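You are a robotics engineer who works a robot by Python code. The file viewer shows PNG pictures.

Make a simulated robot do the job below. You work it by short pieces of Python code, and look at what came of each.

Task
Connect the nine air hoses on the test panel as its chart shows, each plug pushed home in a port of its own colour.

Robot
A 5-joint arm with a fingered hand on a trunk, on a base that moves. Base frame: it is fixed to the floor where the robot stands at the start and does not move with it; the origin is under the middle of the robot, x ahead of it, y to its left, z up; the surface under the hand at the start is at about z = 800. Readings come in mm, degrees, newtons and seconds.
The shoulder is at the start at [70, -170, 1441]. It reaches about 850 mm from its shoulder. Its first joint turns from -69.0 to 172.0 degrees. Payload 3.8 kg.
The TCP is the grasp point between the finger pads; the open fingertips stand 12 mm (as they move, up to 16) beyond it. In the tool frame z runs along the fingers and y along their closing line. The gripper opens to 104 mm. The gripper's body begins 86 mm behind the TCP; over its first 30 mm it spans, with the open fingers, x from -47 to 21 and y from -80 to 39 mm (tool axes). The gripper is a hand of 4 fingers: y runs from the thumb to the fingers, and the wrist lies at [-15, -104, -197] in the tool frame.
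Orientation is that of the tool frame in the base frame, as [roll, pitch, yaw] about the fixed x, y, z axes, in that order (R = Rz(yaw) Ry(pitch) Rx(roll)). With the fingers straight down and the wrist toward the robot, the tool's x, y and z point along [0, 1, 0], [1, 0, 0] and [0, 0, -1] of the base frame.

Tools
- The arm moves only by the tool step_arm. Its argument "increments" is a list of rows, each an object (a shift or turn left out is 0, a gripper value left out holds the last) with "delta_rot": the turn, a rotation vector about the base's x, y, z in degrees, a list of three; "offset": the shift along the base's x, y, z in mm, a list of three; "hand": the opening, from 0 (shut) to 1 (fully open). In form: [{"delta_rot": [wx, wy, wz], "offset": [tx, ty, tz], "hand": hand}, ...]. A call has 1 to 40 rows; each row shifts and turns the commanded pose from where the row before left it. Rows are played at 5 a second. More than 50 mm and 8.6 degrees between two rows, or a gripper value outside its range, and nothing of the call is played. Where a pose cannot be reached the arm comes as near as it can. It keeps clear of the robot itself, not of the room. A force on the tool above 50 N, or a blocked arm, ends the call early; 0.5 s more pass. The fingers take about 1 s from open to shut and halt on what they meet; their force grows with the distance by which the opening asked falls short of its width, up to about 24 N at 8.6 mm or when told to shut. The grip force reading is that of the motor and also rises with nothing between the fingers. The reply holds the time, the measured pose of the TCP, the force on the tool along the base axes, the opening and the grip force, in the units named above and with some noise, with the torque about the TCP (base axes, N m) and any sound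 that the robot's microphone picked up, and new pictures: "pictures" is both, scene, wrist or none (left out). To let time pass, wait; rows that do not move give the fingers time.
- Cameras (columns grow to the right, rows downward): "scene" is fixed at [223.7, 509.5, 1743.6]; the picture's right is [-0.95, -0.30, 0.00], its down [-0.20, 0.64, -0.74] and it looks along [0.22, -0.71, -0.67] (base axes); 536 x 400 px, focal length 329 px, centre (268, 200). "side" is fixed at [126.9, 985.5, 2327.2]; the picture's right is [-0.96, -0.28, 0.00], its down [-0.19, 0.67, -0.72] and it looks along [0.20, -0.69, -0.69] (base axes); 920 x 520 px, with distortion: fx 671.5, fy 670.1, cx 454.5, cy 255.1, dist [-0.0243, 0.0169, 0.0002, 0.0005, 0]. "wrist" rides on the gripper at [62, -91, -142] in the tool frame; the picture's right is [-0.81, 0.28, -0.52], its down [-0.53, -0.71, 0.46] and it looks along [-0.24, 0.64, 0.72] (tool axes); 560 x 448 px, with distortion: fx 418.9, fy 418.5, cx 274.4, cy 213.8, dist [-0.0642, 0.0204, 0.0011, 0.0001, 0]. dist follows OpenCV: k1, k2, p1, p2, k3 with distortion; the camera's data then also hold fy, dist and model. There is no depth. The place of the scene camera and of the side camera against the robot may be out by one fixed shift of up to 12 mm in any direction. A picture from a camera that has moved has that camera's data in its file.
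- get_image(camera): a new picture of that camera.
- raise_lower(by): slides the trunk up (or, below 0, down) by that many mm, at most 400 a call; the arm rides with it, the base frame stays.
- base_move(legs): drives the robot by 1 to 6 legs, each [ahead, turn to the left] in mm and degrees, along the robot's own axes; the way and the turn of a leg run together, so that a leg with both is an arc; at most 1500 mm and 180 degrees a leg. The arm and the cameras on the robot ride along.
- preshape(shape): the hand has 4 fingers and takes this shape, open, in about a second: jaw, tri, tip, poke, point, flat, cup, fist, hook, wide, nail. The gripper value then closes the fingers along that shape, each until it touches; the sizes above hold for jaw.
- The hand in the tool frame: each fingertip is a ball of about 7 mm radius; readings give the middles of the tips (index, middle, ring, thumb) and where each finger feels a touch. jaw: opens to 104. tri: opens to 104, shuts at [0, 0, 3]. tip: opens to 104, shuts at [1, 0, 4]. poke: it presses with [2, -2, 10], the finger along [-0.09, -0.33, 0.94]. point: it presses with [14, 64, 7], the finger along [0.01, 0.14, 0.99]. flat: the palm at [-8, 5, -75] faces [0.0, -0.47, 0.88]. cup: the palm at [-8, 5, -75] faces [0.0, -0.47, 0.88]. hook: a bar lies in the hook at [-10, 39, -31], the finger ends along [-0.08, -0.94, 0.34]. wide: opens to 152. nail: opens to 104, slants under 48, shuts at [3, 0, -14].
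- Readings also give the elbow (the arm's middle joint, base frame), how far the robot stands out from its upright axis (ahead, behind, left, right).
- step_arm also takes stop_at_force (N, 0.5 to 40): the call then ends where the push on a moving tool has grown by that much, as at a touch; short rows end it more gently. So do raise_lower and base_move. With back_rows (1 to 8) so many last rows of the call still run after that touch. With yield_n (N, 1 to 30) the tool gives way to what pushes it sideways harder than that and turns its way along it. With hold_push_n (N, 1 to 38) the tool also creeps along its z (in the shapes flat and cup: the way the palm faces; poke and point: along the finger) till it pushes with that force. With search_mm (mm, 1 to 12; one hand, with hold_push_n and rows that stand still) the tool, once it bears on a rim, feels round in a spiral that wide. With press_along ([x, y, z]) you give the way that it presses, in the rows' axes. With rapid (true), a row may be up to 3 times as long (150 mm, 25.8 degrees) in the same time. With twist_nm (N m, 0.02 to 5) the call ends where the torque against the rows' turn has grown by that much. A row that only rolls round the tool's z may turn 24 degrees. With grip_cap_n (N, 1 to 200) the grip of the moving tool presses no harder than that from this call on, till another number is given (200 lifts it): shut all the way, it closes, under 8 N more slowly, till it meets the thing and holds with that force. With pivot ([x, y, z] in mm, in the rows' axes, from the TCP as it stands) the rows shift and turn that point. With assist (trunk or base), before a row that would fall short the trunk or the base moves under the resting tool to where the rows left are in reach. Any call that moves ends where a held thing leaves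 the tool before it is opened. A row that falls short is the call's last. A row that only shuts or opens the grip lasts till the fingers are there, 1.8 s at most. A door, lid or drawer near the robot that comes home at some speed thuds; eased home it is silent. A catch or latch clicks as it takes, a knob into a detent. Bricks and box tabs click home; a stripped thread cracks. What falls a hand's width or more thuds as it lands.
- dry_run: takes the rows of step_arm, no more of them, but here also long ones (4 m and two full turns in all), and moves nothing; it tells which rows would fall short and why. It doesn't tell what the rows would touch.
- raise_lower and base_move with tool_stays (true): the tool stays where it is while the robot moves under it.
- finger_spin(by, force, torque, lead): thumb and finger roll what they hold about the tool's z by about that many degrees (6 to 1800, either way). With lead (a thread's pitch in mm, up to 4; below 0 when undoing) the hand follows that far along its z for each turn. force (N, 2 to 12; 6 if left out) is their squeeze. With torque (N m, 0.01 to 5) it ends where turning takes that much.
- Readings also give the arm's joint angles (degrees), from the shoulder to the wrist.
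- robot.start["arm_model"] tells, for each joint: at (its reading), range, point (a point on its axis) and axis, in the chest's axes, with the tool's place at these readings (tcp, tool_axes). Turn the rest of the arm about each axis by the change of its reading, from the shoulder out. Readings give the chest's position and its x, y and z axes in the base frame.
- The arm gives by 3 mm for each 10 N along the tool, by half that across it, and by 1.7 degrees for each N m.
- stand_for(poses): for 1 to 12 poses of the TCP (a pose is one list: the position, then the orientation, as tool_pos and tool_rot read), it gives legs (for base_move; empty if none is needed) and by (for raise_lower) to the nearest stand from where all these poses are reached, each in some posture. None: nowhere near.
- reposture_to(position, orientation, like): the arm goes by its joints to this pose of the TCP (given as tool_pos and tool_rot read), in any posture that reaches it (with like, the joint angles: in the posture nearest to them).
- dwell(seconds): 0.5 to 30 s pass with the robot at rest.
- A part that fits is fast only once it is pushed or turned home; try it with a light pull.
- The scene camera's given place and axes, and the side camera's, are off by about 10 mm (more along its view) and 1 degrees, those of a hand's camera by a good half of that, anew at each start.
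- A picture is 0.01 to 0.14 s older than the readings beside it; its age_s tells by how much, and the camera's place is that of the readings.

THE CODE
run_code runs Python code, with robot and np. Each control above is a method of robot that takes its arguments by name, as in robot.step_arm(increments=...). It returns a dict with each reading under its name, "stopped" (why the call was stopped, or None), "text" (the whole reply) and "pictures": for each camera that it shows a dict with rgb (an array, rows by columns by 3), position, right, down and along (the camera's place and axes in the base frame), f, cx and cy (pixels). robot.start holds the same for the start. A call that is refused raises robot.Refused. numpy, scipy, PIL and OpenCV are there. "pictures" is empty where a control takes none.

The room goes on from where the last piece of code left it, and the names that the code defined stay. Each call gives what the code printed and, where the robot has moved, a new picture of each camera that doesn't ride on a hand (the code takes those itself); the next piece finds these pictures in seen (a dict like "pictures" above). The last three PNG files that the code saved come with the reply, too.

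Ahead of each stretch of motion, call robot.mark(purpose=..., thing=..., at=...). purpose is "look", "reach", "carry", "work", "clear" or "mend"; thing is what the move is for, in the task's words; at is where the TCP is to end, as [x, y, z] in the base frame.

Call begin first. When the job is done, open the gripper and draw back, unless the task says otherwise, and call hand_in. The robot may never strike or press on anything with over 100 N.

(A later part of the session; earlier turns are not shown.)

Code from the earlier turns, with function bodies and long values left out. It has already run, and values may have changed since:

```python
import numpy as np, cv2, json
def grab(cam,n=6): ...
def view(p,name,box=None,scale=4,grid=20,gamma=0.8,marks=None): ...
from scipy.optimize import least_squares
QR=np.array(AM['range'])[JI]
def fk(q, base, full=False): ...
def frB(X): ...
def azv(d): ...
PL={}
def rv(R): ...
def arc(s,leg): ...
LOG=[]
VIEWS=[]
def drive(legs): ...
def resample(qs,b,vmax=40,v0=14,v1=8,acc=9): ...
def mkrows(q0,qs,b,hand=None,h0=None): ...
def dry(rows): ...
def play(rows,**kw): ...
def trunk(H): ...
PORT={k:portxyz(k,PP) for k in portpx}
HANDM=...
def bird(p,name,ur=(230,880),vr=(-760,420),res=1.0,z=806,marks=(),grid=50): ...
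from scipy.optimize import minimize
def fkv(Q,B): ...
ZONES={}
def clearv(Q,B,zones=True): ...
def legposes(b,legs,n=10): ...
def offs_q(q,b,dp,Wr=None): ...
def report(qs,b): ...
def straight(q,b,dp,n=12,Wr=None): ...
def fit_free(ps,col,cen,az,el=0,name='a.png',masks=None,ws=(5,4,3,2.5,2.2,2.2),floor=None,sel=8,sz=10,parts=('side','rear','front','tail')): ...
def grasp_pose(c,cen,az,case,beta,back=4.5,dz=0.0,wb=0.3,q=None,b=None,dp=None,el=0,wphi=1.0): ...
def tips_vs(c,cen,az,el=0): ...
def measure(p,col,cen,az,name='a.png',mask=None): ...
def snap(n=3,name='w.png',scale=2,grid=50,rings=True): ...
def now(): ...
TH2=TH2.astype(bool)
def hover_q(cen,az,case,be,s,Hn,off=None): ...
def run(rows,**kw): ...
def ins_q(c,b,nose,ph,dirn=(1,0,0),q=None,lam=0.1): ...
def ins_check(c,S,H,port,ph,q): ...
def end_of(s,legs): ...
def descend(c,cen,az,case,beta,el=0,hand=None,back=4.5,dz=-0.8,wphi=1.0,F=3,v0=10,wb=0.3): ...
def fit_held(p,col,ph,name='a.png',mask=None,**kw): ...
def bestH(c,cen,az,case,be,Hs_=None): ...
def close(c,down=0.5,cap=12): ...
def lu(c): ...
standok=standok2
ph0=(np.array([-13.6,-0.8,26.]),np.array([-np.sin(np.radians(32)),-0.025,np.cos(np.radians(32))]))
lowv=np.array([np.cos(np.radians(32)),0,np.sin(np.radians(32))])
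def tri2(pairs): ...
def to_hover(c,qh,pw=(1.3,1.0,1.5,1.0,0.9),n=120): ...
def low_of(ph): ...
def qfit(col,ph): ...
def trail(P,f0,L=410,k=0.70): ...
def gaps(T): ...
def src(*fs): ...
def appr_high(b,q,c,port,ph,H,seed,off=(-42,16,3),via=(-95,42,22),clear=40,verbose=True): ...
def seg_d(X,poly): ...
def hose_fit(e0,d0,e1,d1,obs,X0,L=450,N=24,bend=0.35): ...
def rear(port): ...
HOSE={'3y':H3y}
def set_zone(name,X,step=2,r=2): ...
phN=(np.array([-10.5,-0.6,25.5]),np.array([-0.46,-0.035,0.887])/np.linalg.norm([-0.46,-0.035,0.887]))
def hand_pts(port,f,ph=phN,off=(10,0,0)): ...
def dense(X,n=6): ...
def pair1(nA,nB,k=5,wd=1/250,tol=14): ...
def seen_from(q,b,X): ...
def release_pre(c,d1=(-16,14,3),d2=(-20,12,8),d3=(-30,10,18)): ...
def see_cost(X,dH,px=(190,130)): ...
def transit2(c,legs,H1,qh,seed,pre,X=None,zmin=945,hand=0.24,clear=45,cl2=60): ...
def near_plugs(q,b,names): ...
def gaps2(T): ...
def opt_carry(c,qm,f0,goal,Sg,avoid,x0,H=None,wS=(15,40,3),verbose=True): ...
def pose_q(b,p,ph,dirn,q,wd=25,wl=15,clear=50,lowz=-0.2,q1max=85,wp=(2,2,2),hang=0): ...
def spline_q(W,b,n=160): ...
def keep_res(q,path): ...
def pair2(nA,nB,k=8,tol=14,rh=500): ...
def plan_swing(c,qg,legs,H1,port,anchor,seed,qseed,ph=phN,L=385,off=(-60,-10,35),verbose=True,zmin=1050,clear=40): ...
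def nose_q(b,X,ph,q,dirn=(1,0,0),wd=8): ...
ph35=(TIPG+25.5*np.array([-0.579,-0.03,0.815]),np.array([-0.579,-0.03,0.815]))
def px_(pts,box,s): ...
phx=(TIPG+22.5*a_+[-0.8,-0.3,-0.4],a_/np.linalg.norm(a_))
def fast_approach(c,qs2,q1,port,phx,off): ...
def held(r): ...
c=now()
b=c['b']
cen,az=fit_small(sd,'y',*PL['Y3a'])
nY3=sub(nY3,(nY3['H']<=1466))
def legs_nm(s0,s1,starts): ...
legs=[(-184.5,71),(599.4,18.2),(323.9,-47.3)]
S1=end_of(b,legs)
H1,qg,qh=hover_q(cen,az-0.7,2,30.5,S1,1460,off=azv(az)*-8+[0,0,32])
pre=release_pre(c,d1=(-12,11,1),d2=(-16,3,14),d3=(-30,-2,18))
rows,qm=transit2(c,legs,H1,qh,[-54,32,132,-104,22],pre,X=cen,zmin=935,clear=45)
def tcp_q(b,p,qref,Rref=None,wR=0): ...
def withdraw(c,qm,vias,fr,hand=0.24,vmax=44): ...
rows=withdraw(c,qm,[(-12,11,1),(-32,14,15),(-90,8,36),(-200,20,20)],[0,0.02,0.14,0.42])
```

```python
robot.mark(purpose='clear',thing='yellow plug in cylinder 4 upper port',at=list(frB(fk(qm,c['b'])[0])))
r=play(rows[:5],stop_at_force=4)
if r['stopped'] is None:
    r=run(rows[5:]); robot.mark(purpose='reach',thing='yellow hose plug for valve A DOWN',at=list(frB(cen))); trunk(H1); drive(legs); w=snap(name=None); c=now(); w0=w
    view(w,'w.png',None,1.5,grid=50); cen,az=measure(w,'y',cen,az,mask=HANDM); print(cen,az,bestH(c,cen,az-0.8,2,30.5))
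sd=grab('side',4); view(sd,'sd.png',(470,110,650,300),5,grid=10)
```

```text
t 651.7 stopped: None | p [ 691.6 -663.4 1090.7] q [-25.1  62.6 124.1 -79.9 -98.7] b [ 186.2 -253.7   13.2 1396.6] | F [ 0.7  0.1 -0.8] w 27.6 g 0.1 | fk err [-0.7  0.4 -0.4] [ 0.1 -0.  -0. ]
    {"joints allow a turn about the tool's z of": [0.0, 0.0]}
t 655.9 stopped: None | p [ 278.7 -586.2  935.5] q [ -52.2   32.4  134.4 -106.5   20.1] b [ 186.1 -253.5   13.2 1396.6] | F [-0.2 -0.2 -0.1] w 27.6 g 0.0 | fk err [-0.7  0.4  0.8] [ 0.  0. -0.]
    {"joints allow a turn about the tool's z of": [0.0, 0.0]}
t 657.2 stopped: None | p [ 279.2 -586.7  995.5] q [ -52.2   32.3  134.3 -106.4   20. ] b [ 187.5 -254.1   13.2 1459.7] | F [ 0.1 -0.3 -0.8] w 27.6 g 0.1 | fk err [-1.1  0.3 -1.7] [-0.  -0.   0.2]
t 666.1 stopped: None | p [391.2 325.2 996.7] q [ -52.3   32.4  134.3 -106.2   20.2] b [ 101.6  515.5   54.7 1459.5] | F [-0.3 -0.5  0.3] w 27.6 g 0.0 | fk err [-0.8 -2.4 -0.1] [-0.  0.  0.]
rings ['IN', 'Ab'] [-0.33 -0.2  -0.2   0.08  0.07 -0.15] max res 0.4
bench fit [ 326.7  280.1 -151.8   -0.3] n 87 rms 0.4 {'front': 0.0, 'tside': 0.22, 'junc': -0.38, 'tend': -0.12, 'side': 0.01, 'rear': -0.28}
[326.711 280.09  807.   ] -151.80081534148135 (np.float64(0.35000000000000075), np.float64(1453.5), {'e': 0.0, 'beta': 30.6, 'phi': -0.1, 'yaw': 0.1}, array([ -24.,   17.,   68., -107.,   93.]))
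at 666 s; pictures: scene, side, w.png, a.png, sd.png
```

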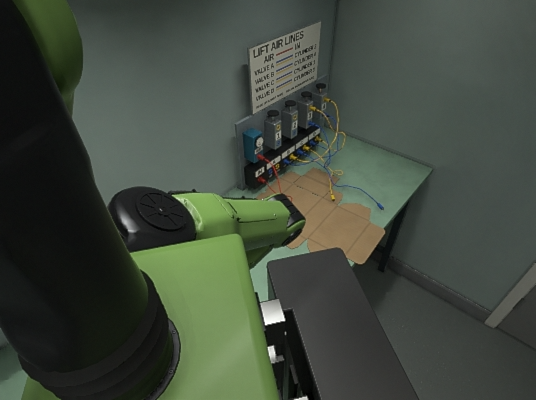

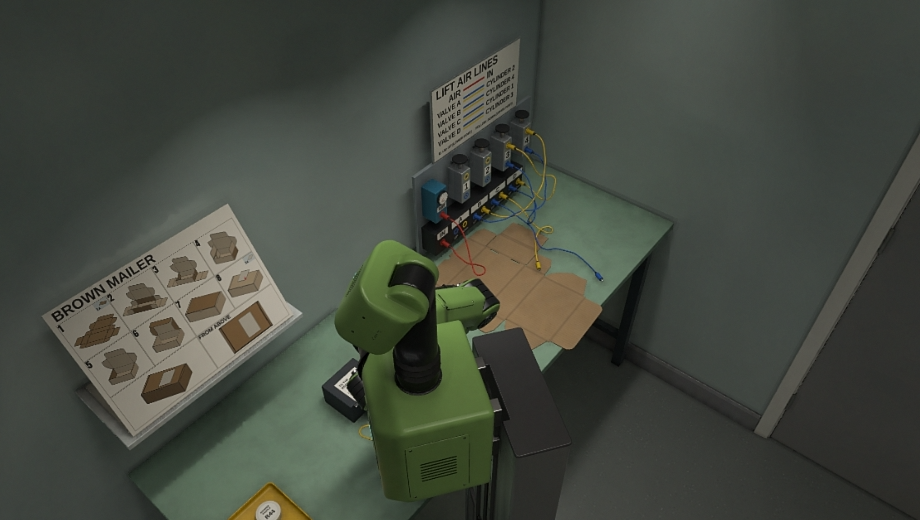

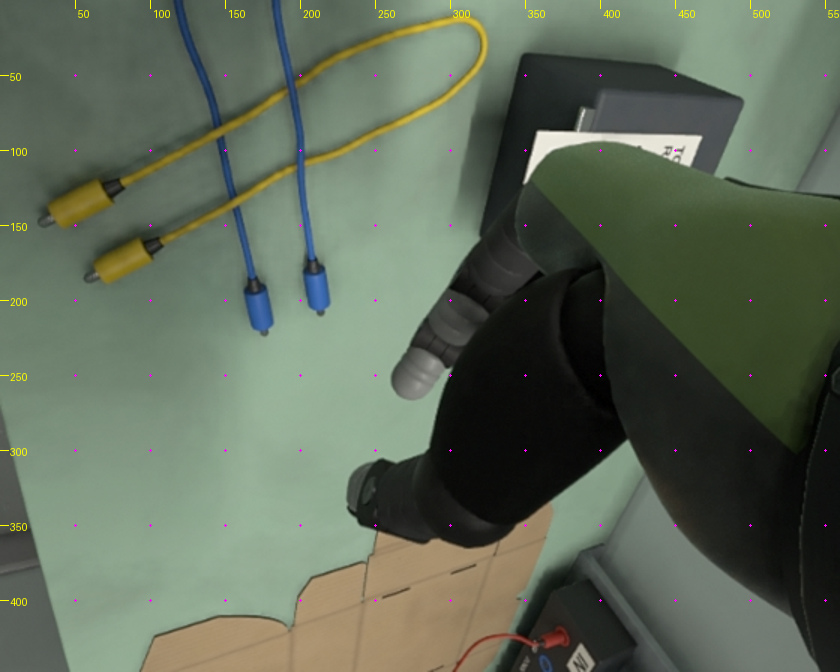

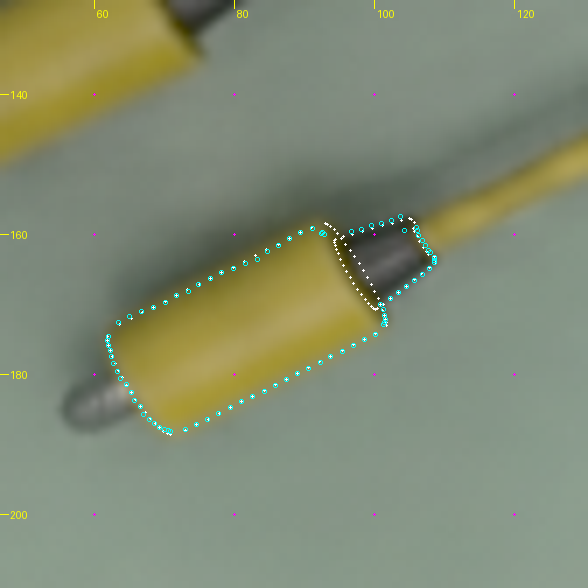

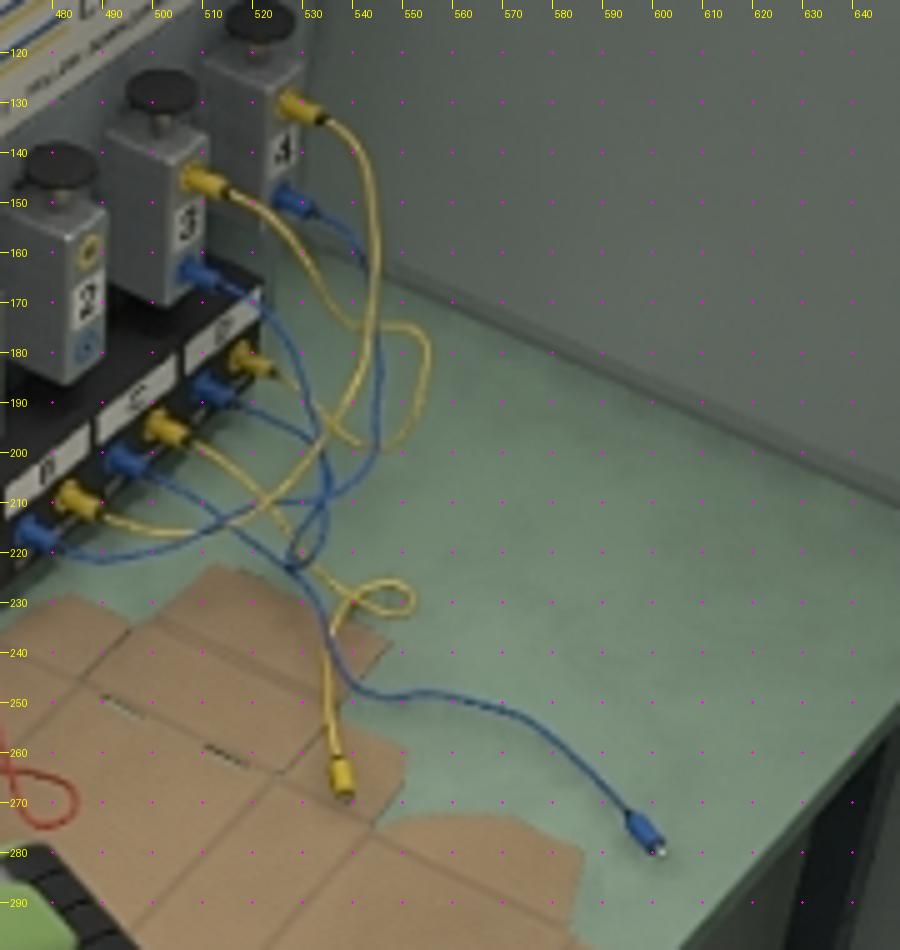

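```python
PL['B3a']=measure(w0,'b',*PL['B3a'],mask=HANDM,name='b.png'); PL['B3b']=measure(w0,'b',*PL['B3b'],mask=HANDM,name='b.png')
vr=[v for v in VIEWS if v['r']['time_s']==454.4][-1]; vs=[v for v in VIEWS if v['r']['time_s']==486.1][0]
r1=px_([(460,485),(455,430),(462,380),(490,300),(540,200),(590,120),(630,60),(636,15),(540,5),(518,50),(522,110),(529,180),(525,280)],[0,0],2)
r2=px_([(718,645),(690,657),(650,655),(610,632),(570,598),(530,574),(510,575),(497,588),(503,597),(520,585),(540,560),(565,540),(595,532),(628,538)],[0,0],1.5)
r3=px_([(295,237),(330,262),(357,300),(400,430),(410,475),(428,515),(455,526),(477,510),(470,487),(440,472),(400,468),(350,440),(305,388)],[390,170],5)
sd0=[p for p in [sd]][0]
HR=hose_fit(rear('AIR'),(-1,0,0),rear('IN'),(-1,0,0),[(vr,r1,1.5),(vs,r2,1.5),(sd0,r3,2)],[[690,-230,950],[660,-230,860],[635,-215,815],[612,-235,805],[635,-260,810],[670,-240,830]],L=440,N=28); print(HR.round().astype(int).tolist())
for k in('red','red2'): ZONES.pop(k,None)
set_zone('hR',HR,r=3); HOSE['R']=HR
for p_ in('IN','AIR'): ZONES['p'+p_]=((PORT[p_]+[-34,-7,-7]).tolist(),(PORT[p_]+[0,7,7]).tolist())
for port in('Ay','Ab'):
  for f in(0,20,30,40,50,60,70):
    o_=[]
    for off_ in((10,0,0),(-25,0,3),(-60,0,15)):
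        C,r=hand_pts(port,f,off=off_); D=np.linalg.norm(C[:,None]-dense(HR)[None],axis=-1)-r[:,None]; i,j=np.unravel_index(D.argmin(),D.shape); o_.append((int(D.min()),int(i),dense(HR)[j].round().astype(int).tolist()))
    print(port,f,o_)
```

```text
bench fit [433.  254.9 -76.3  -0.1] n 89 rms 0.62 {'front': -0.0, 'tside': 1.69, 'junc': -0.13, 'tend': 2.09, 'tbase': -0.11, 'side': 0.0, 'rear': 0.02}
bench fit [398.5 244.3 -77.3  -0.1] n 89 rms 0.34 {'front': 0.1, 'tside': 0.14, 'junc': -0.54, 'tbase': -0.52, 'side': 0.0, 'rear': -0.05}
res [np.float64(1.3), np.float64(7.2), np.float64(1.4)]
[[735, -227, 988], [720, -227, 986], [704, -226, 983], [690, -223, 978], [676, -221, 971], [665, -217, 961], [655, -212, 950], [646, -207, 938], [638, -202, 926], [629, -196, 914], [620, -190, 904], [610, -181, 895], [598, -173, 889], [583, -170, 887], [569, -175, 887], [564, -188, 890], [572, -201, 889], [585, -209, 885], [598, -216, 880], [611, -220, 873], [624, -222, 865], [638, -224, 857], [651, -224, 850], [666, -226, 846], [682, -227, 844], [697, -225, 846], [712, -224, 852], [724, -225, 861], [735, -228, 871]]
Ay 0 [(82, 0, [735, -228, 871]), (84, 1, [631, -223, 861]), (86, 1, [611, -220, 873])]
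Ay 20 [(73, 8, [671, -219, 966]), (72, 1, [635, -223, 858]), (74, 1, [611, -220, 873])]
Ay 30 [(65, 6, [735, -228, 871]), (67, 8, [652, -210, 946]), (70, 1, [611, -220, 873])]
Ay 40 [(57, 6, [735, -228, 871]), (58, 8, [624, -222, 865]), (61, 8, [604, -218, 876])]
Ay 50 [(50, 6, [733, -227, 869]), (49, 8, [624, -222, 865]), (52, 8, [607, -219, 875])]
Ay 60 [(45, 8, [672, -226, 845]), (41, 8, [627, -223, 864]), (44, 8, [609, -219, 874])]
Ay 70 [(38, 8, [672, -226, 845]), (35, 8, [631, -223, 861]), (38, 8, [611, -220, 873])]
Ab 0 [(37, 0, [735, -228, 871]), (47, 8, [653, -211, 948]), (47, 1, [604, -218, 876])]
Ab 20 [(33, 8, [660, -214, 956]), (30, 8, [648, -208, 940]), (34, 1, [609, -219, 874])]
Ab 30 [(29, 8, [656, -213, 952]), (24, 8, [646, -207, 938]), (28, 1, [611, -220, 873])]
Ab 40 [(26, 9, [661, -215, 957]), (19, 8, [642, -205, 932]), (23, 1, [611, -220, 873])]
Ab 50 [(16, 9, [658, -213, 954]), (16, 8, [622, -222, 866]), (16, 8, [598, -216, 880])]
Ab 60 [(8, 9, [652, -210, 946]), (6, 8, [624, -222, 865]), (6, 8, [598, -216, 880])]
Ab 70 [(0, 10, [655, -212, 950]), (-1, 8, [627, -223, 864]), (-1, 8, [600, -217, 878])]
at 666 s; pictures: b.png
```

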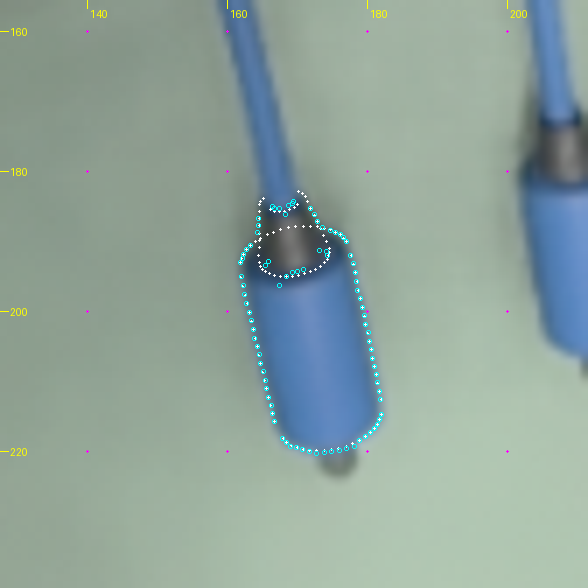

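```python
print(tri2([(vs,np.array([497,590])/1.5-0.5),(sd0,np.array([462,522])/5+[390,170]-0.5)]))
b=c['b']; qg,info=grasp_pose(c,cen,az-0.6,2,30.5,dz=-1.5,q=qg,wb=0.3); print(info,near_plugs(qg,b,['Y3b','B3a','B3b']))
def rel(b,ah,ri,z): ps=np.radians(b[2]); return np.array([b[0]+ah*np.cos(ps)+ri*np.sin(ps),b[1]+ah*np.sin(ps)-ri*np.cos(ps),z])
cands_=[]
for ah,ri,z in((-130,400,960),(-130,420,1000),(-90,400,1000),(-60,400,1020),(-170,420,1000)):
    q_=pose_q(b,rel(b,ah,ri,z),phN,(0.6,-0.8,0),[-58,35,120,-100,-20],wd=3,wl=25,lowz=-0.3); cands_.append(q_)
```

```text
(array([ 563.7, -175.1,  893.6]), 0.8)
{'e': 0.0, 'beta': 31.1, 'phi': -0.3, 'yaw': 0.6} {'Y3b': 12.3, 'B3a': 21.1, 'B3b': 18.2}
[-59.  28. 111. -97. -25.] [353. 178. 960.] hang [301. 258. 966.] nose [ 0.54 -0.84 -0.07] low [-0.79 -0.61  0.03] [120.] [149.]
[ -62.   32.  116. -102.  -24.] [ 369.  166. 1000.] hang [ 313.  243. 1000.] nose [ 0.59 -0.81  0.  ] low [-0.76 -0.65  0.08] [154.] [158.]
[ -59.   32.  122. -105.  -22.] [ 376.  211. 1000.] hang [ 321.  288. 1004.] nose [ 0.57 -0.82 -0.04] low [-0.77 -0.64 -0.04] [149.] [154.]
[ -58.   34.  127. -109.  -19.] [ 393.  235. 1020.] hang [ 337.  312. 1023.] nose [ 0.59 -0.81 -0.03] low [-0.76 -0.65 -0.1 ] [154.] [144.]
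[ -62.   30.  110. -103.  -31.] [ 346.  134. 1000.] hang [290. 211. 998.] nose [ 0.58 -0.81  0.02] low [-0.74 -0.62  0.24] [145.] [157.]
at 666 s; pictures: none, as the robot has not moved
```

```python
qm=np.array([-62,31,112,-103,-27.]); cg=dict(c); cg['pt']=fk(qg,b)[0]
avoid=[((564,-175),110),((502,-390),80),((325,-471),90),((399,244),40)]
for Sg,x0 in(((20,-130,25),[-450,35,-250,-10,50,-55]),((20,-130,25),[-700,30,60,-60]),((60,-150,25),[-700,30,60,-60]),((60,-100,25),[-700,30,60,-60])):
    l_,_=opt_carry(cg,qm,(311,312),(300,-325),Sg,avoid,x0,wS=(35,50,3)); S_=end_of(b,l_)
    for H in(1385,1420): ins_check(c,S_,H,'Ay',phN,[16,25,55,-35,-118])
```

```text
6.55 [(-429, np.float64(42.1)), (-257, np.float64(-9.5)), (60, np.float64(-61.0))] end [  38. -100.   26. 1460.] free [ 296. -327.] 47 gaps [179, 201, 147, 59] hand max u 436.0 min 86.0 -546.0 clear 147.0 True
1385 [   1.   30.   76.  -43. -110.] [   8.   29.   68.  -41. -114.] [  12.   28.   63.  -39. -116.] e 0.0 0.0 phi 69.4 71.0 dir [ 0. -0.] [-0.  0.] [-0.  0.] clear [24.0, 22.0, 88.0, 171.0]
1420 [   3.   28.   67.  -35. -110.] [  10.   27.   58.  -33. -114.] [  15.   26.   52.  -30. -117.] e 0.0 0.0 phi 67.4 69.2 dir [ 0. -0.] [ 0. -0.] [-0.  0.] clear [24.0, 24.0, 90.0, 165.0]
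7.41 [(-718, np.float64(55.7)), (79, np.float64(-84.0))] end [  38. -102.   26. 1460.] free [ 294. -329.] 47 gaps [180, 201, 144, 74] hand max u 460.0 min 87.0 -548.0 clear 127.0 True
1385 [   1.   30.   76.  -43. -110.] [   8.   29.   68.  -41. -114.] [  12.   28.   63.  -39. -116.] e 0.0 0.0 phi 69.3 70.8 dir [ 0. -0.] [-0.  0.] [-0.  0.] clear [24.0, 22.0, 88.0, 170.0]
1420 [   3.   27.   67.  -35. -110.] [  10.   27.   58.  -33. -114.] [  15.   26.   52.  -30. -117.] e 0.0 0.0 phi 67.3 69.0 dir [ 0. -0.] [ 0. -0.] [-0.  0.] clear [24.0, 25.0, 91.0, 165.0]
7.86 [(-774, np.float64(55.4)), (141, np.float64(-84.4))] end [  51. -103.   26. 1460.] free [ 301. -328.] 48 gaps [184, 198, 145, 78] hand max u 451.0 min 94.0 -550.0 clear 135.0 True
1385 [  -0.   29.   79.  -44. -109.] [   6.   28.   71.  -42. -113.] [  10.   28.   66.  -40. -115.] e 0.0 0.0 phi 68.4 70.2 dir [ 0. -0.] [-0.  0.] [-0.  0.] clear [24.0, 23.0, 89.0, 167.0]
1420 [   2.   27.   70.  -36. -110.] [   8.   26.   62.  -34. -114.] [  12.   26.   56.  -32. -116.] e 0.0 0.0 phi 66.5 68.4 dir [ 0. -0.] [ 0. -0.] [-0.  0.] clear [24.0, 26.0, 92.0, 161.0]
6.81 [(-730, np.float64(56.3)), (100, np.float64(-85.6))] end [  48.  -96.   25. 1460.] free [ 298. -325.] 46 gaps [179, 200, 148, 74] hand max u 462.0 min 88.0 -542.0 clear 126.0 True
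1385 [   0.   29.   78.  -43. -110.] [   7.   28.   70.  -41. -114.] [  11.   28.   65.  -40. -116.] e 0.0 0.0 phi 69.3 70.9 dir [ 0. -0.] [-0.  0.] [-0.  0.] clear [24.0, 22.0, 88.0, 168.0]
1420 [   2.   27.   69.  -35. -111.] [   9.   26.   60.  -33. -115.] [  13.   26.   54.  -31. -117.] e 0.0 0.0 phi 67.3 69.1 dir [ 0. -0.] [ 0. -0.] [-0.  0.] clear [24.0, 25.0, 90.0, 162.0]
at 666 s; pictures: none, as the robot has not moved
```

```python
l_,_=opt_carry(cg,qm,(311,312),(318,-318),(100,-110,24),avoid,[-760,55,150,-85],wS=(20,50,3)); S_=end_of(b,l_); ins_check(c,S_,b[3],'Ay',phN,[5,25,60,-30,-115])
for S2 in([80,-110,24],[100,-110,20],[120,-110,20]): ins_check(c,S2,b[3],'Ay',phN,[5,25,60,-30,-115])
l3,_=opt_carry(cg,qm,(311,312),(318,-318),(100,-110,24),avoid,[-430,42,-300,-10,120,-62],wS=(20,50,3))
```

```text
7.91 [(-855, np.float64(57.5)), (246, np.float64(-88.4))] end [  91.  -93.   24. 1460.] free [ 321. -317.] 48 gaps [180, 188, 154, 81] hand max u 456.0 min 119.0 -542.0 clear 149.0 True
1459.5 [  -2.   25.   67.  -28. -109.] [   5.   24.   60.  -27. -113.] [   9.   24.   54.  -25. -115.] e 0.0 0.0 phi 63.6 66.0 dir [ 0. -0.] [ 0. -0.] [-0.  0.] clear [24.0, 29.0, 95.0, 150.0]
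1459.5 [   1.   23.   66.  -28. -110.] [   7.   23.   58.  -27. -114.] [  11.   22.   52.  -25. -116.] e 0.01 0.0 phi 62.6 64.8 dir [ 0. -0.] [ 0. -0.] [-0.  0.] clear [24.0, 30.0, 97.0, 146.0]
1459.5 [   0.   20.   69.  -29. -115.] [   6.   19.   61.  -28. -118.] [  10.   19.   56.  -27. -119.] e 0.01 0.0 phi 62.0 63.9 dir [ 0. -0.] [ 0. -0.] [-0.  0.] clear [24.0, 30.0, 99.0, 131.0]
1459.5 [  -3.   20.   73.  -30. -113.] [   2.   20.   66.  -29. -116.] [   6.   19.   62.  -28. -117.] e 0.01 0.0 phi 61.1 63.2 dir [ 0. -0.] [ 0.1 -0. ] [-0.  0.] clear [24.0, 31.0, 101.0, 131.0]
6.32 [(-401, np.float64(43.6)), (-378, np.float64(-34.4)), (202, np.float64(-40.2))] end [  95.  -96.   24. 1460.] free [ 321. -318.] 49 gaps [191, 190, 152, 54] hand max u 449.0 min 123.0 -564.0 clear 149.0 True
at 666 s; pictures: none, as the robot has not moved
```

```python
legs=[(float(a),float(t)) for a,t in l3]
qg,info=grasp_pose(c,cen,az-0.6,2,30.5,dz=1.5,q=qg,wb=0.3); qh=offs_q(qg,c['b'],azv(az)*-4+[0,0,30]); qh[3]=max(qh[3],-113); print(info,qh.round())
qs=resample(to_hover(c,qh),c['b'],vmax=44); report(qs,c['b']); assert clearv(qs,c['b'])[0].min()>10 and min(min(near_plugs(q,c['b'],['Y3b','B3a','B3b']).values()) for q in qs)>10
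r=run(mkrows(c['q'],qs,c['b'],0.21)); w=snap(name=None); c=now()
cc,aa,ee=fit_free([w0,w],'y',cen,az,masks=[HANDM,HANDM],ws=(4,3,2.5,2.2,2.2),floor=800.,sel=2); view(w,'w.png',None,1.5,grid=50)
```

```text
{'e': 0.0, 'beta': 31.0, 'phi': -0.2, 'yaw': 0.5} [ -28.   18.   77. -113.   93.]
rows 17 env [150 148 142 134 123 112 100  90  80  73  65  52  41  32  26  23  22] self 114.0
  path [[390, 329, 995], [385, 332, 986], [381, 332, 966], [378, 328, 940], [374, 321, 913], [367, 311, 886], [356, 299, 861], [344, 290, 847], [338, 286, 842]] [338. 286. 842.]
t 669.8 stopped: None | p [337.9 285.1 841.6] q [ -27.9   17.6   76.8 -112.8   93.5] b [ 101.6  515.5   54.7 1459.5] | F [-0.6  0.2  0.6] w 19.0 g 0.1 | fk err [ 0.7 -1.7  0.4] [-0.1  0.1 -0.1]
    {"joints allow a turn about the tool's z of": [0.0, 0.0]}
free fit [ 327.4  279.9  808.  -152.3   -2.3   -0.1] n [84, 98] rms 0.91
at 670 s; pictures: scene, side, a.png, w.png
```

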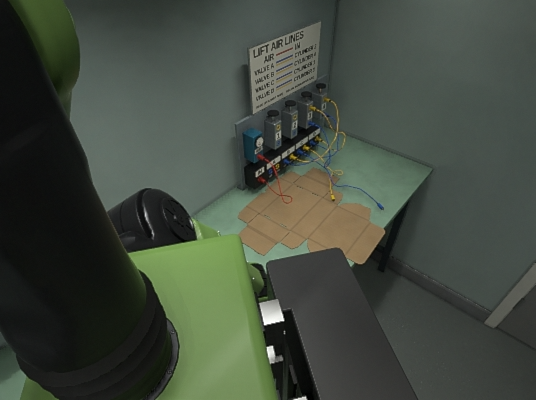

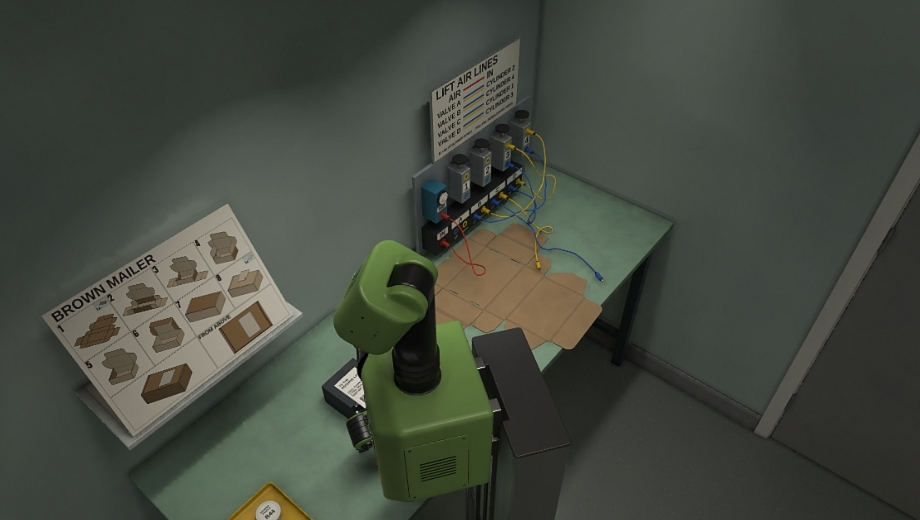

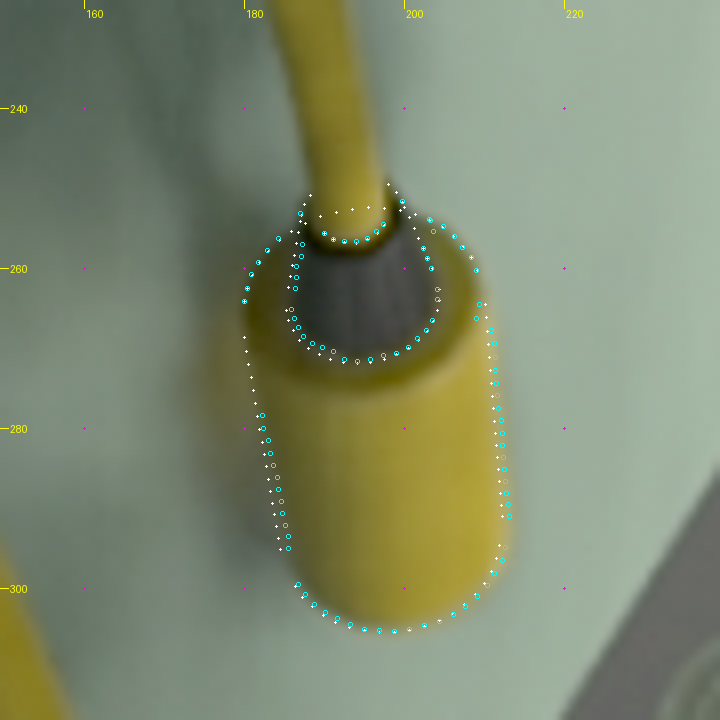

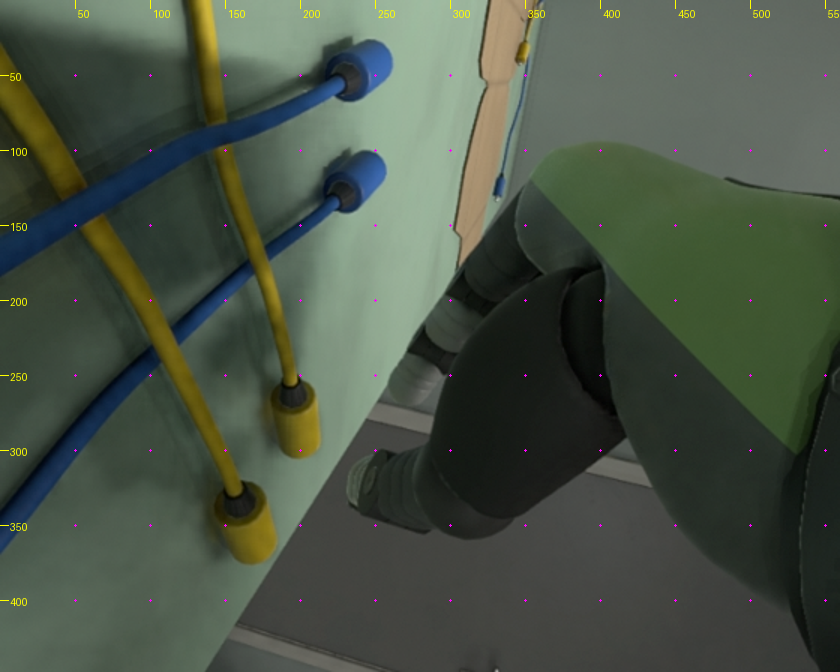

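```python
cen=np.array([cc[0],cc[1],807.]); az=-152.2
c,w=descend(c,cen,az,2,30.3,hand=0.205,back=4.5,dz=-1.6,F=3.5); tips_vs(c,cen,az)
dn=0.7 if LOG[-1]['ft_force'][2]<2.5 else 0.4
c,w=close(c,down=dn,cap=12)
ph=fit_held(w,'y',ph0,mask=TH2,name='a.png',ygrip=-0.5); ph=fit_held(w,'y',ph,mask=TH2,name='a.png',ygrip=-0.5); print(low_of(ph))
b=c['b']; p0=fk(c['q'],b)[0]; pre=straight(c['q'],b,(-4,-4,12),n=5)
qa=tcp_q(b,np.array([300,225,850.]),c['q']+(qm-c['q'])*0.15); qb=tcp_q(b,np.array([295,150,900.]),c['q']+(qm-c['q'])*0.5)
qs1=resample(np.r_[pre,spline_q([pre[-1],qa,qb,qm],b)[1:]],b,vmax=46,v0=8,v1=18,acc=10); report(qs1,b); print(qa.round(),qb.round(),qs1.min(0).round(),qs1.max(0).round(),[min(near_plugs(q,b,['Y3b','B3a','B3b']).values()) for q in qs1[:8]])
b2=np.r_[end_of(b,legs),b[3]]; PA=PORT['Ay']
q0,e=ins_q(c,b2,PA,phx,q=[5,24,60,-27,-113]); q1,e1=ins_q(c,b2,PA+[-26,3,3],phx,q=q0,lam=0.1); q2=nose_q(b2,PA+[-75,12,26],phx,q1*0.92+qm*0.08); q3=tcp_q(b2,np.array([540,-355,990.]),q1*0.68+qm*0.32); q4=tcp_q(b2,np.array([330,-450,1060.]),q1*0.3+qm*0.7)
qs2=resample(spline_q([qm,q4,q3,q2,q1],b2),b2,vmax=46,v0=16,v1=6,acc=11); report(qs2,b2); p,R,_=fkv(qs2,b2); print(np.round([q4,q3,q2,q1]).tolist(),qs2.min(0).round(),qs2.max(0).round(),(R@lowv)[::2,2].round(1),(R@phx[1])[::3].round(1).tolist())
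```

```text
{'e': 0.0, 'beta': 31.0, 'phi': -0.3, 'yaw': 0.8} [8.0, 468.0, 104.0, 113.0]
t 672.1 stopped: stopped in row 6: the force on the tool changed by as much as was asked; the commanded pose now lies on the row's line, as far along as the tool got | p [335.6 282.1 808.2] q [ -23.3   16.5   65.  -105.7   92.9] b [ 101.6  515.7   54.7 1459.5] | F [ 0.2 -0.5  1. ] w 21.4 g 0.1 | fk err [ 0.6 -1.1 -0.9] [ 0.   0.  -0.1]
    {'touch': [None, None, None, [2.3, -20.8, 11.1]], "joints allow a turn about the tool's z of": [30.0, 0.0], 'stopped in row 6': "the force on the tool changed by as much as was asked; the commanded pose now lies on the row's line, as far along as the tool got"}
tips against plug: along -5.6 side 1.2 up -0.4
t 673.6 stopped: None | p [334.  282.6 809.5] q [ -23.3   16.4   65.1 -105.9   93. ] b [ 101.5  515.5   54.7 1459.5] | F [-0.1  0.1  2.3] w 8.5 g 12.0 | fk err [ 0.1 -1.3  0.1] [ 0.  -0.1  0.1]
    {'mean force': [0.25, -0.88, 2.48], 'touch': [[1.4, 9.0, 6.3], None, None, [0.4, -7.7, 1.6]], "joints allow a turn about the tool's z of": [30.0, 0.0]}
   tips [1.4, 11.3, 3.9] [0.3, -11.4, 2.9]
held n 62 rms 0.79 dr -0.1 | ahead 2.6 low -2.2 y -0.5 beta -27.6 yaw -1.4 nose [-12.7  -1.1  24.7]
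held n 63 rms 0.76 dr -0.1 | ahead 2.6 low -2.2 y -0.5 beta -27.5 yaw -1.4 nose [-12.6  -1.1  24.6]
-2.0329335789853875
rows 21 env [ -6   2  10  20  31  39  43  45  48  52  57  64  72  81  91 102 114 126 137 144 149] self 112.0
  path [[333, 283, 814], [310, 247, 839], [291, 193, 866], [292, 157, 892], [306, 139, 923], [327, 135, 957], [349, 142, 989]] [ 356.  146. 1000.]
[ -32.   18.   71. -108.   75.] [ -46.   22.   84. -100.   34.] [ -62.   17.   67. -109.  -27.] [-24.  31. 112. -99.  93.] [13.4, 17.2, 21.4, 27.5, 32.2, 37.3, 42.5, 48.4]
rows 21 env [167 170 179 196 213 227 235 233 226 215 187 159 130 101  76  52  34  23  24  27  29] self 116.0
  path [[136, -539, 1003], [229, -500, 1034], [330, -450, 1060], [423, -402, 1038], [533, -357, 994], [635, -334, 925], [701, -329, 878]] [ 716. -335.  874.]
[[-52.0, 43.0, 140.0, -110.0, -51.0], [-35.0, 39.0, 122.0, -65.0, -83.0], [-13.0, 26.0, 84.0, -32.0, -103.0], [-2.0, 24.0, 67.0, -27.0, -110.0]] [ -61.   24.   67. -112. -110.] [ -2.  44. 141. -27. -28.] [ 0.2  0.1  0.  -0.1 -0.2 -0.3 -0.4 -0.5 -0.5 -0.5 -0.4] [[0.1, -1.0, 0.0], [0.3, -1.0, -0.1], [0.6, -0.8, -0.2], [0.8, -0.5, -0.3], [1.0, -0.2, -0.2], [1.0, -0.0, -0.0], [1.0, 0.0, 0.0]]
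at 674 s; pictures: scene, side, a.png
```

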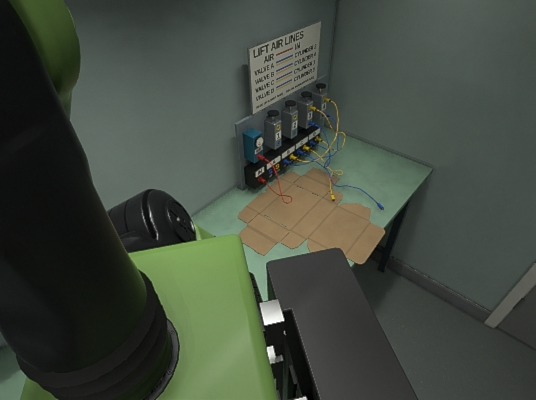

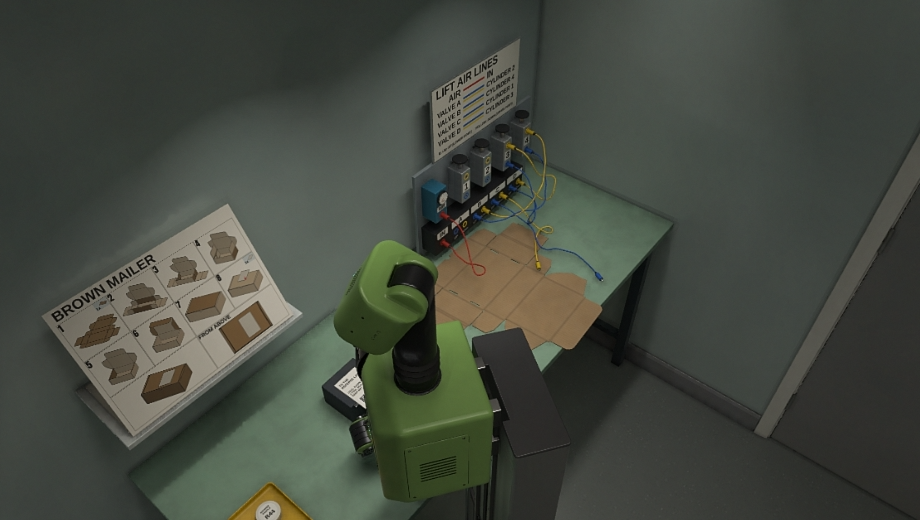

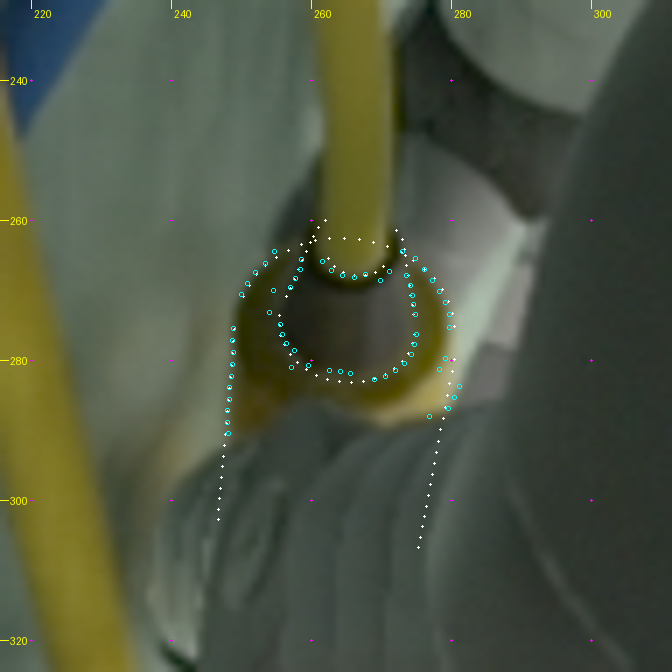

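```python
import io,contextlib
for lo_,hi_,col in((278,297,'y'),(339,362,'y'),(383,402,'b'),(493,524,'b'),(558,575,'b'),(600,609,'y')):
    p_=ph0 if lo_!=600 else ph35; out=[]
    for v in VIEWS:
        t_=v['r']['time_s']
        if lo_<=t_<=hi_ and v['r']['grasp_force']>3:
            with contextlib.redirect_stdout(io.StringIO()):
                try: p_=fit_held(v,col,p_,mask=TH2,name=None,ygrip=-0.5); p_=fit_held(v,col,p_,mask=TH2,name=None,ygrip=-0.5)
                except Exception as e: continue
            out.append((t_,round(low_of(p_),1),round(np.degrees(np.arcsin(p_[1][0])))))
    print(out)
```

```text
[(278.2, -0.5, -35), (281.3, -0.1, -38), (287.5, 0.2, -42), (294.4, 3.9, -45)]
[(339.7, -0.2, -31), (339.7, -0.3, -30), (341.3, -0.8, -30), (348.6, -2.6, -32), (350.8, -2.6, -31), (353.4, -4.5, -29), (358.2, -0.2, -31), (360.3, 0.8, -32), (361.6, 0.7, -31)]
[(383.7, -1.5, -34), (389.5, -0.7, -30), (395.3, -0.8, -26), (395.3, -0.8, -26), (401.1, -0.6, -27)]
numpy/_core/_methods.py:222: RuntimeWarning: Degrees of freedom <= 0 for slice
  ret = _var(a, axis=axis, dtype=dtype, out=out, ddof=ddof,
numpy/_core/_methods.py:180: RuntimeWarning: invalid value encountered in divide
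  arrmean = um.true_divide(arrmean, div, out=arrmean,
numpy/_core/_methods.py:214: RuntimeWarning: invalid value encountered in scalar divide
  ret = ret.dtype.type(ret / rcount)
[(493.7, -0.6, -30), (499.2, -0.9, -30), (508.1, -0.6, -20), (516.8, -0.6, -20), (523.0, -0.4, -17)]
[(558.8, -0.8, -30), (564.6, 0.2, -31), (567.6, 0.1, -25), (574.5, -1.0, -21)]
[(600.3, -2.2, -37), (606.6, -0.6, -37), (608.8, 0.5, -25)]
at 674 s; pictures: none, as the robot has not moved
```

```python
rows=mkrows(c['q'],qs1,b); assert dry(rows).startswith('every')
robot.mark(purpose='carry',thing='yellow hose plug to valve A DOWN port',at=list(frB(PORT['Ay']+[-50,3,3])))
r=play(rows,grip_cap_n=12); assert held(r); w1=robot.get_image(camera='wrist')['pictures']['wrist']
r=drive(legs); assert held(r); sd=robot.get_image(camera='side')['pictures']['side']; sc=robot.get_image(camera='scene')['pictures']['scene']
w2,ph=qfit('y',phx); print(low_of(ph)); bird(sd,'b.png',(180,800),(-600,500),1.1); view(w1,'w.png',None,1.5,grid=50)
```

```text
t 678.3 stopped: None | p [355.3 143.9 998.7] q [ -61.6   30.8  111.5 -103.3  -27.2] b [ 101.6  515.5   54.7 1459.5] | F [-0.1 -0.2 -0.5] w 7.8 g 4.8 | fk err [-0.  -1.6 -0.8] [0.1 0.1 0. ]
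    {'touch': [[-0.1, 6.4, 4.6], None, None, [0.2, -7.2, 2.8]], "joints allow a turn about the tool's z of": [0.0, 0.0]}
t 685.1 stopped: None | p [ 125.9 -541.6  999.7] q [ -61.5   30.8  111.5 -103.3  -27.3] b [  94.2  -93.3   24.3 1459.3] | F [-0.4 -0.7 -0.3] w 8.2 g 5.7 | fk err [-0.8 -1.1  0.8] [-0. -0. -0.]
    {'touch': [[-1.3, 5.7, 3.1], None, None, [-2.9, -6.0, 1.8]]}
held n 2 rms 0.05 dr 0.0 | ahead 0.3 low -0.2 y -0.5 beta -27.1 yaw -1.8 nose [-9.8 -1.2 23.6]
-0.10273702787832123
at 685 s; pictures: scene, side, b.png, w.png
```

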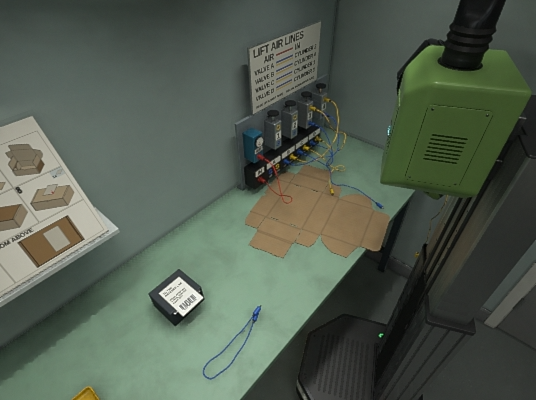

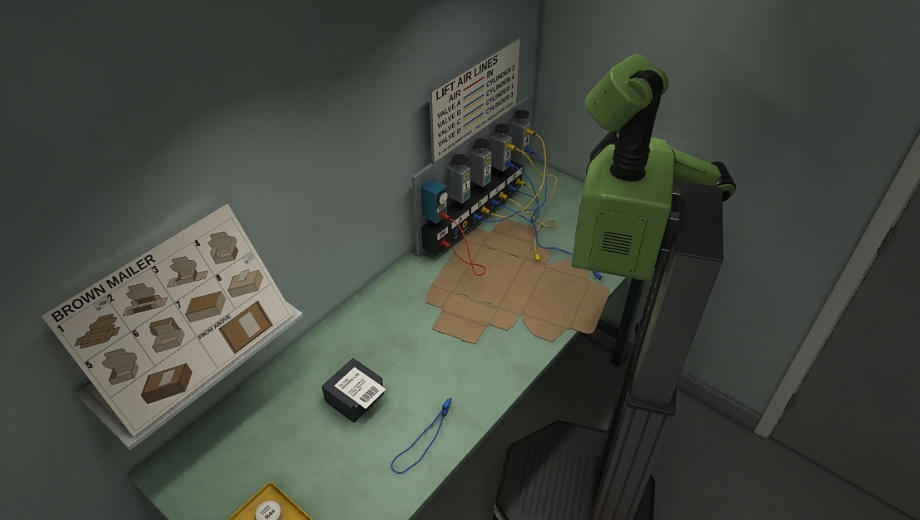

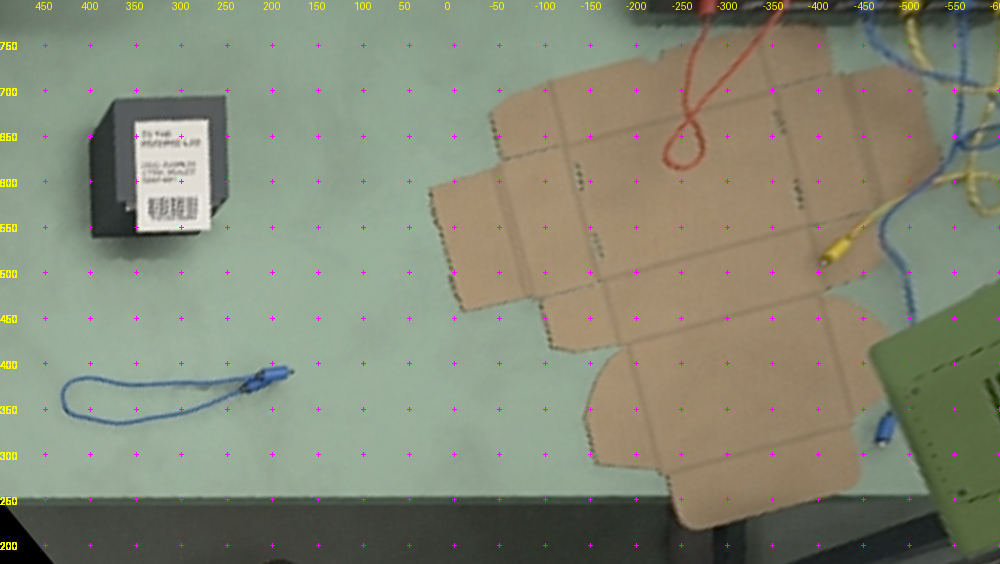

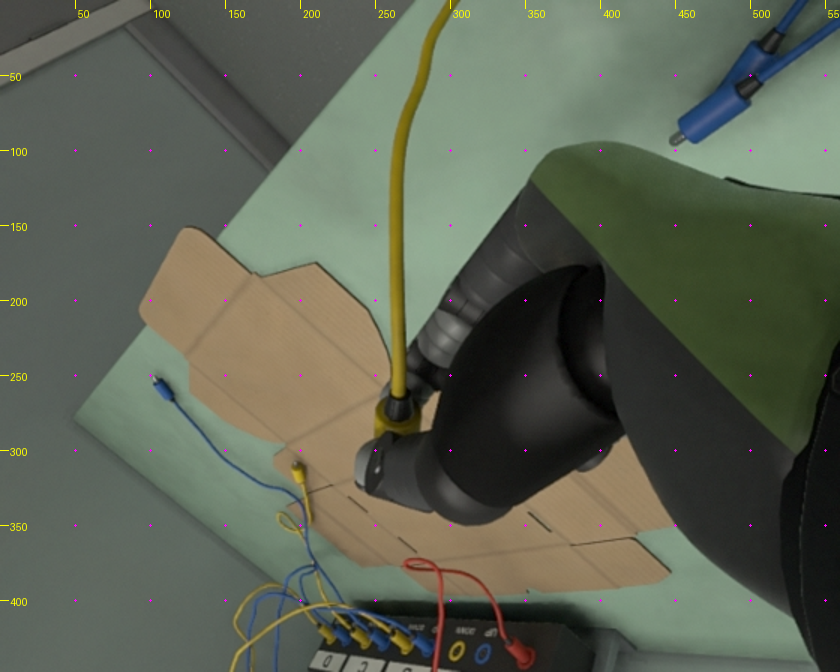

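```python
view(w2,'a.png',(200,215,320,345),7,grid=10,gamma=0.55); view(w2,'w.png',None,1.5,grid=50,gamma=0.6); view(sc,'sc.png',(380,160,470,290),7,grid=10,gamma=0.6); print(LOG[-1]['fingertips'],LOG[-2]['fingertips'])
```

```text
[[1.1, 11.3, 3.8], [-8.0, -3.6, -58.5], [-25.3, -3.3, -65.9], [0.3, -11.4, 2.9]] [[0.9, 12.0, 5.0], [-8.0, -3.6, -58.5], [-25.3, -3.3, -65.9], [0.3, -11.4, 2.9]]
at 685 s; pictures: a.png, w.png, sc.png
```

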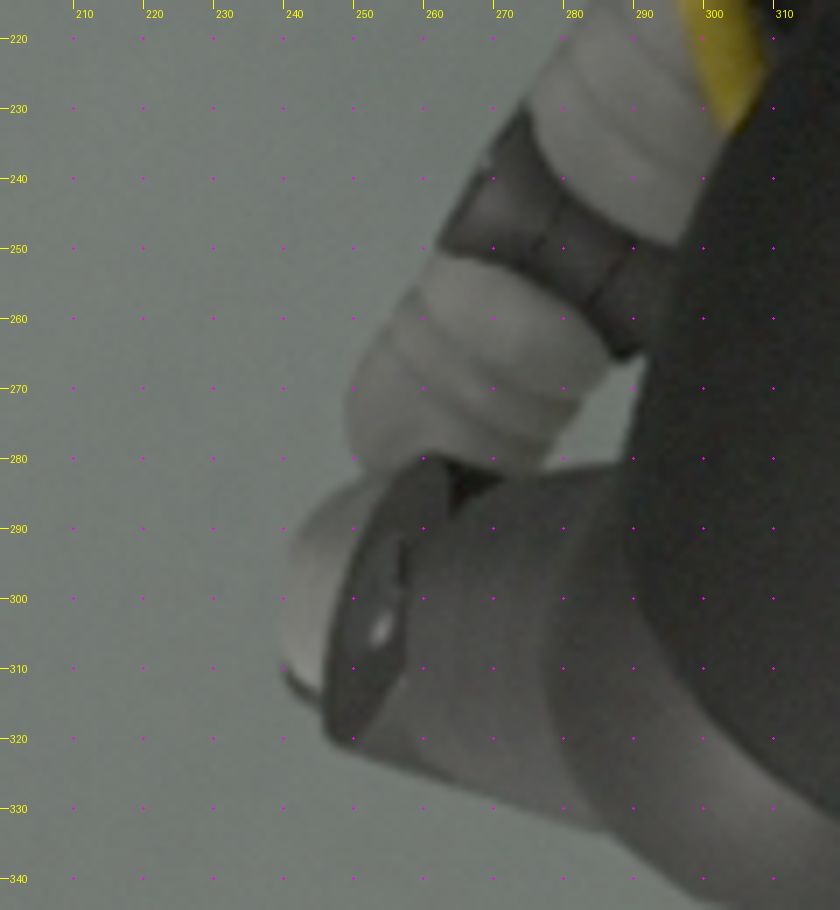

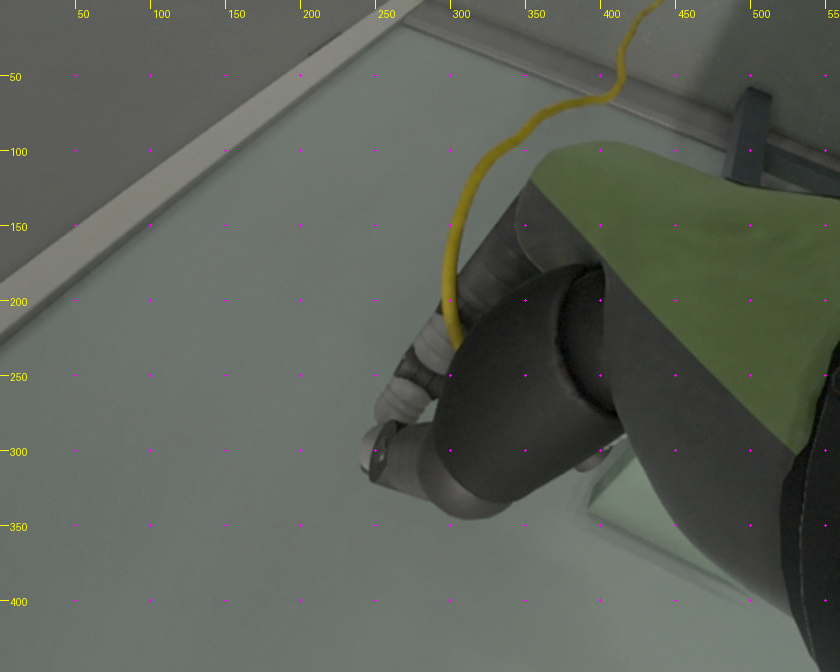

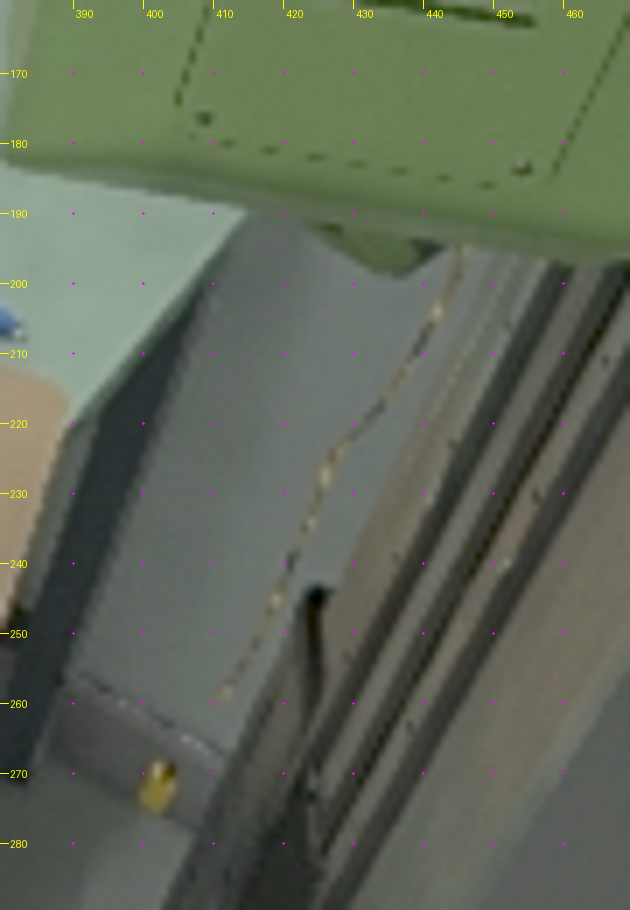

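```python
wA=robot.get_image(camera='wrist')['pictures']['wrist']; sA=robot.get_image(camera='scene')['pictures']['scene']; sB=robot.get_image(camera='side')['pictures']['side']
view(wA,'w.png',None,1.5,grid=50,gamma=0.6); view(sA,'sc.png',(330,140,536,400),4,grid=20,gamma=0.6); view(sB,'sd.png',(560,180,860,520),3,grid=20,gamma=0.6)
```

```text
at 687 s; pictures: w.png, sc.png, sd.png
```

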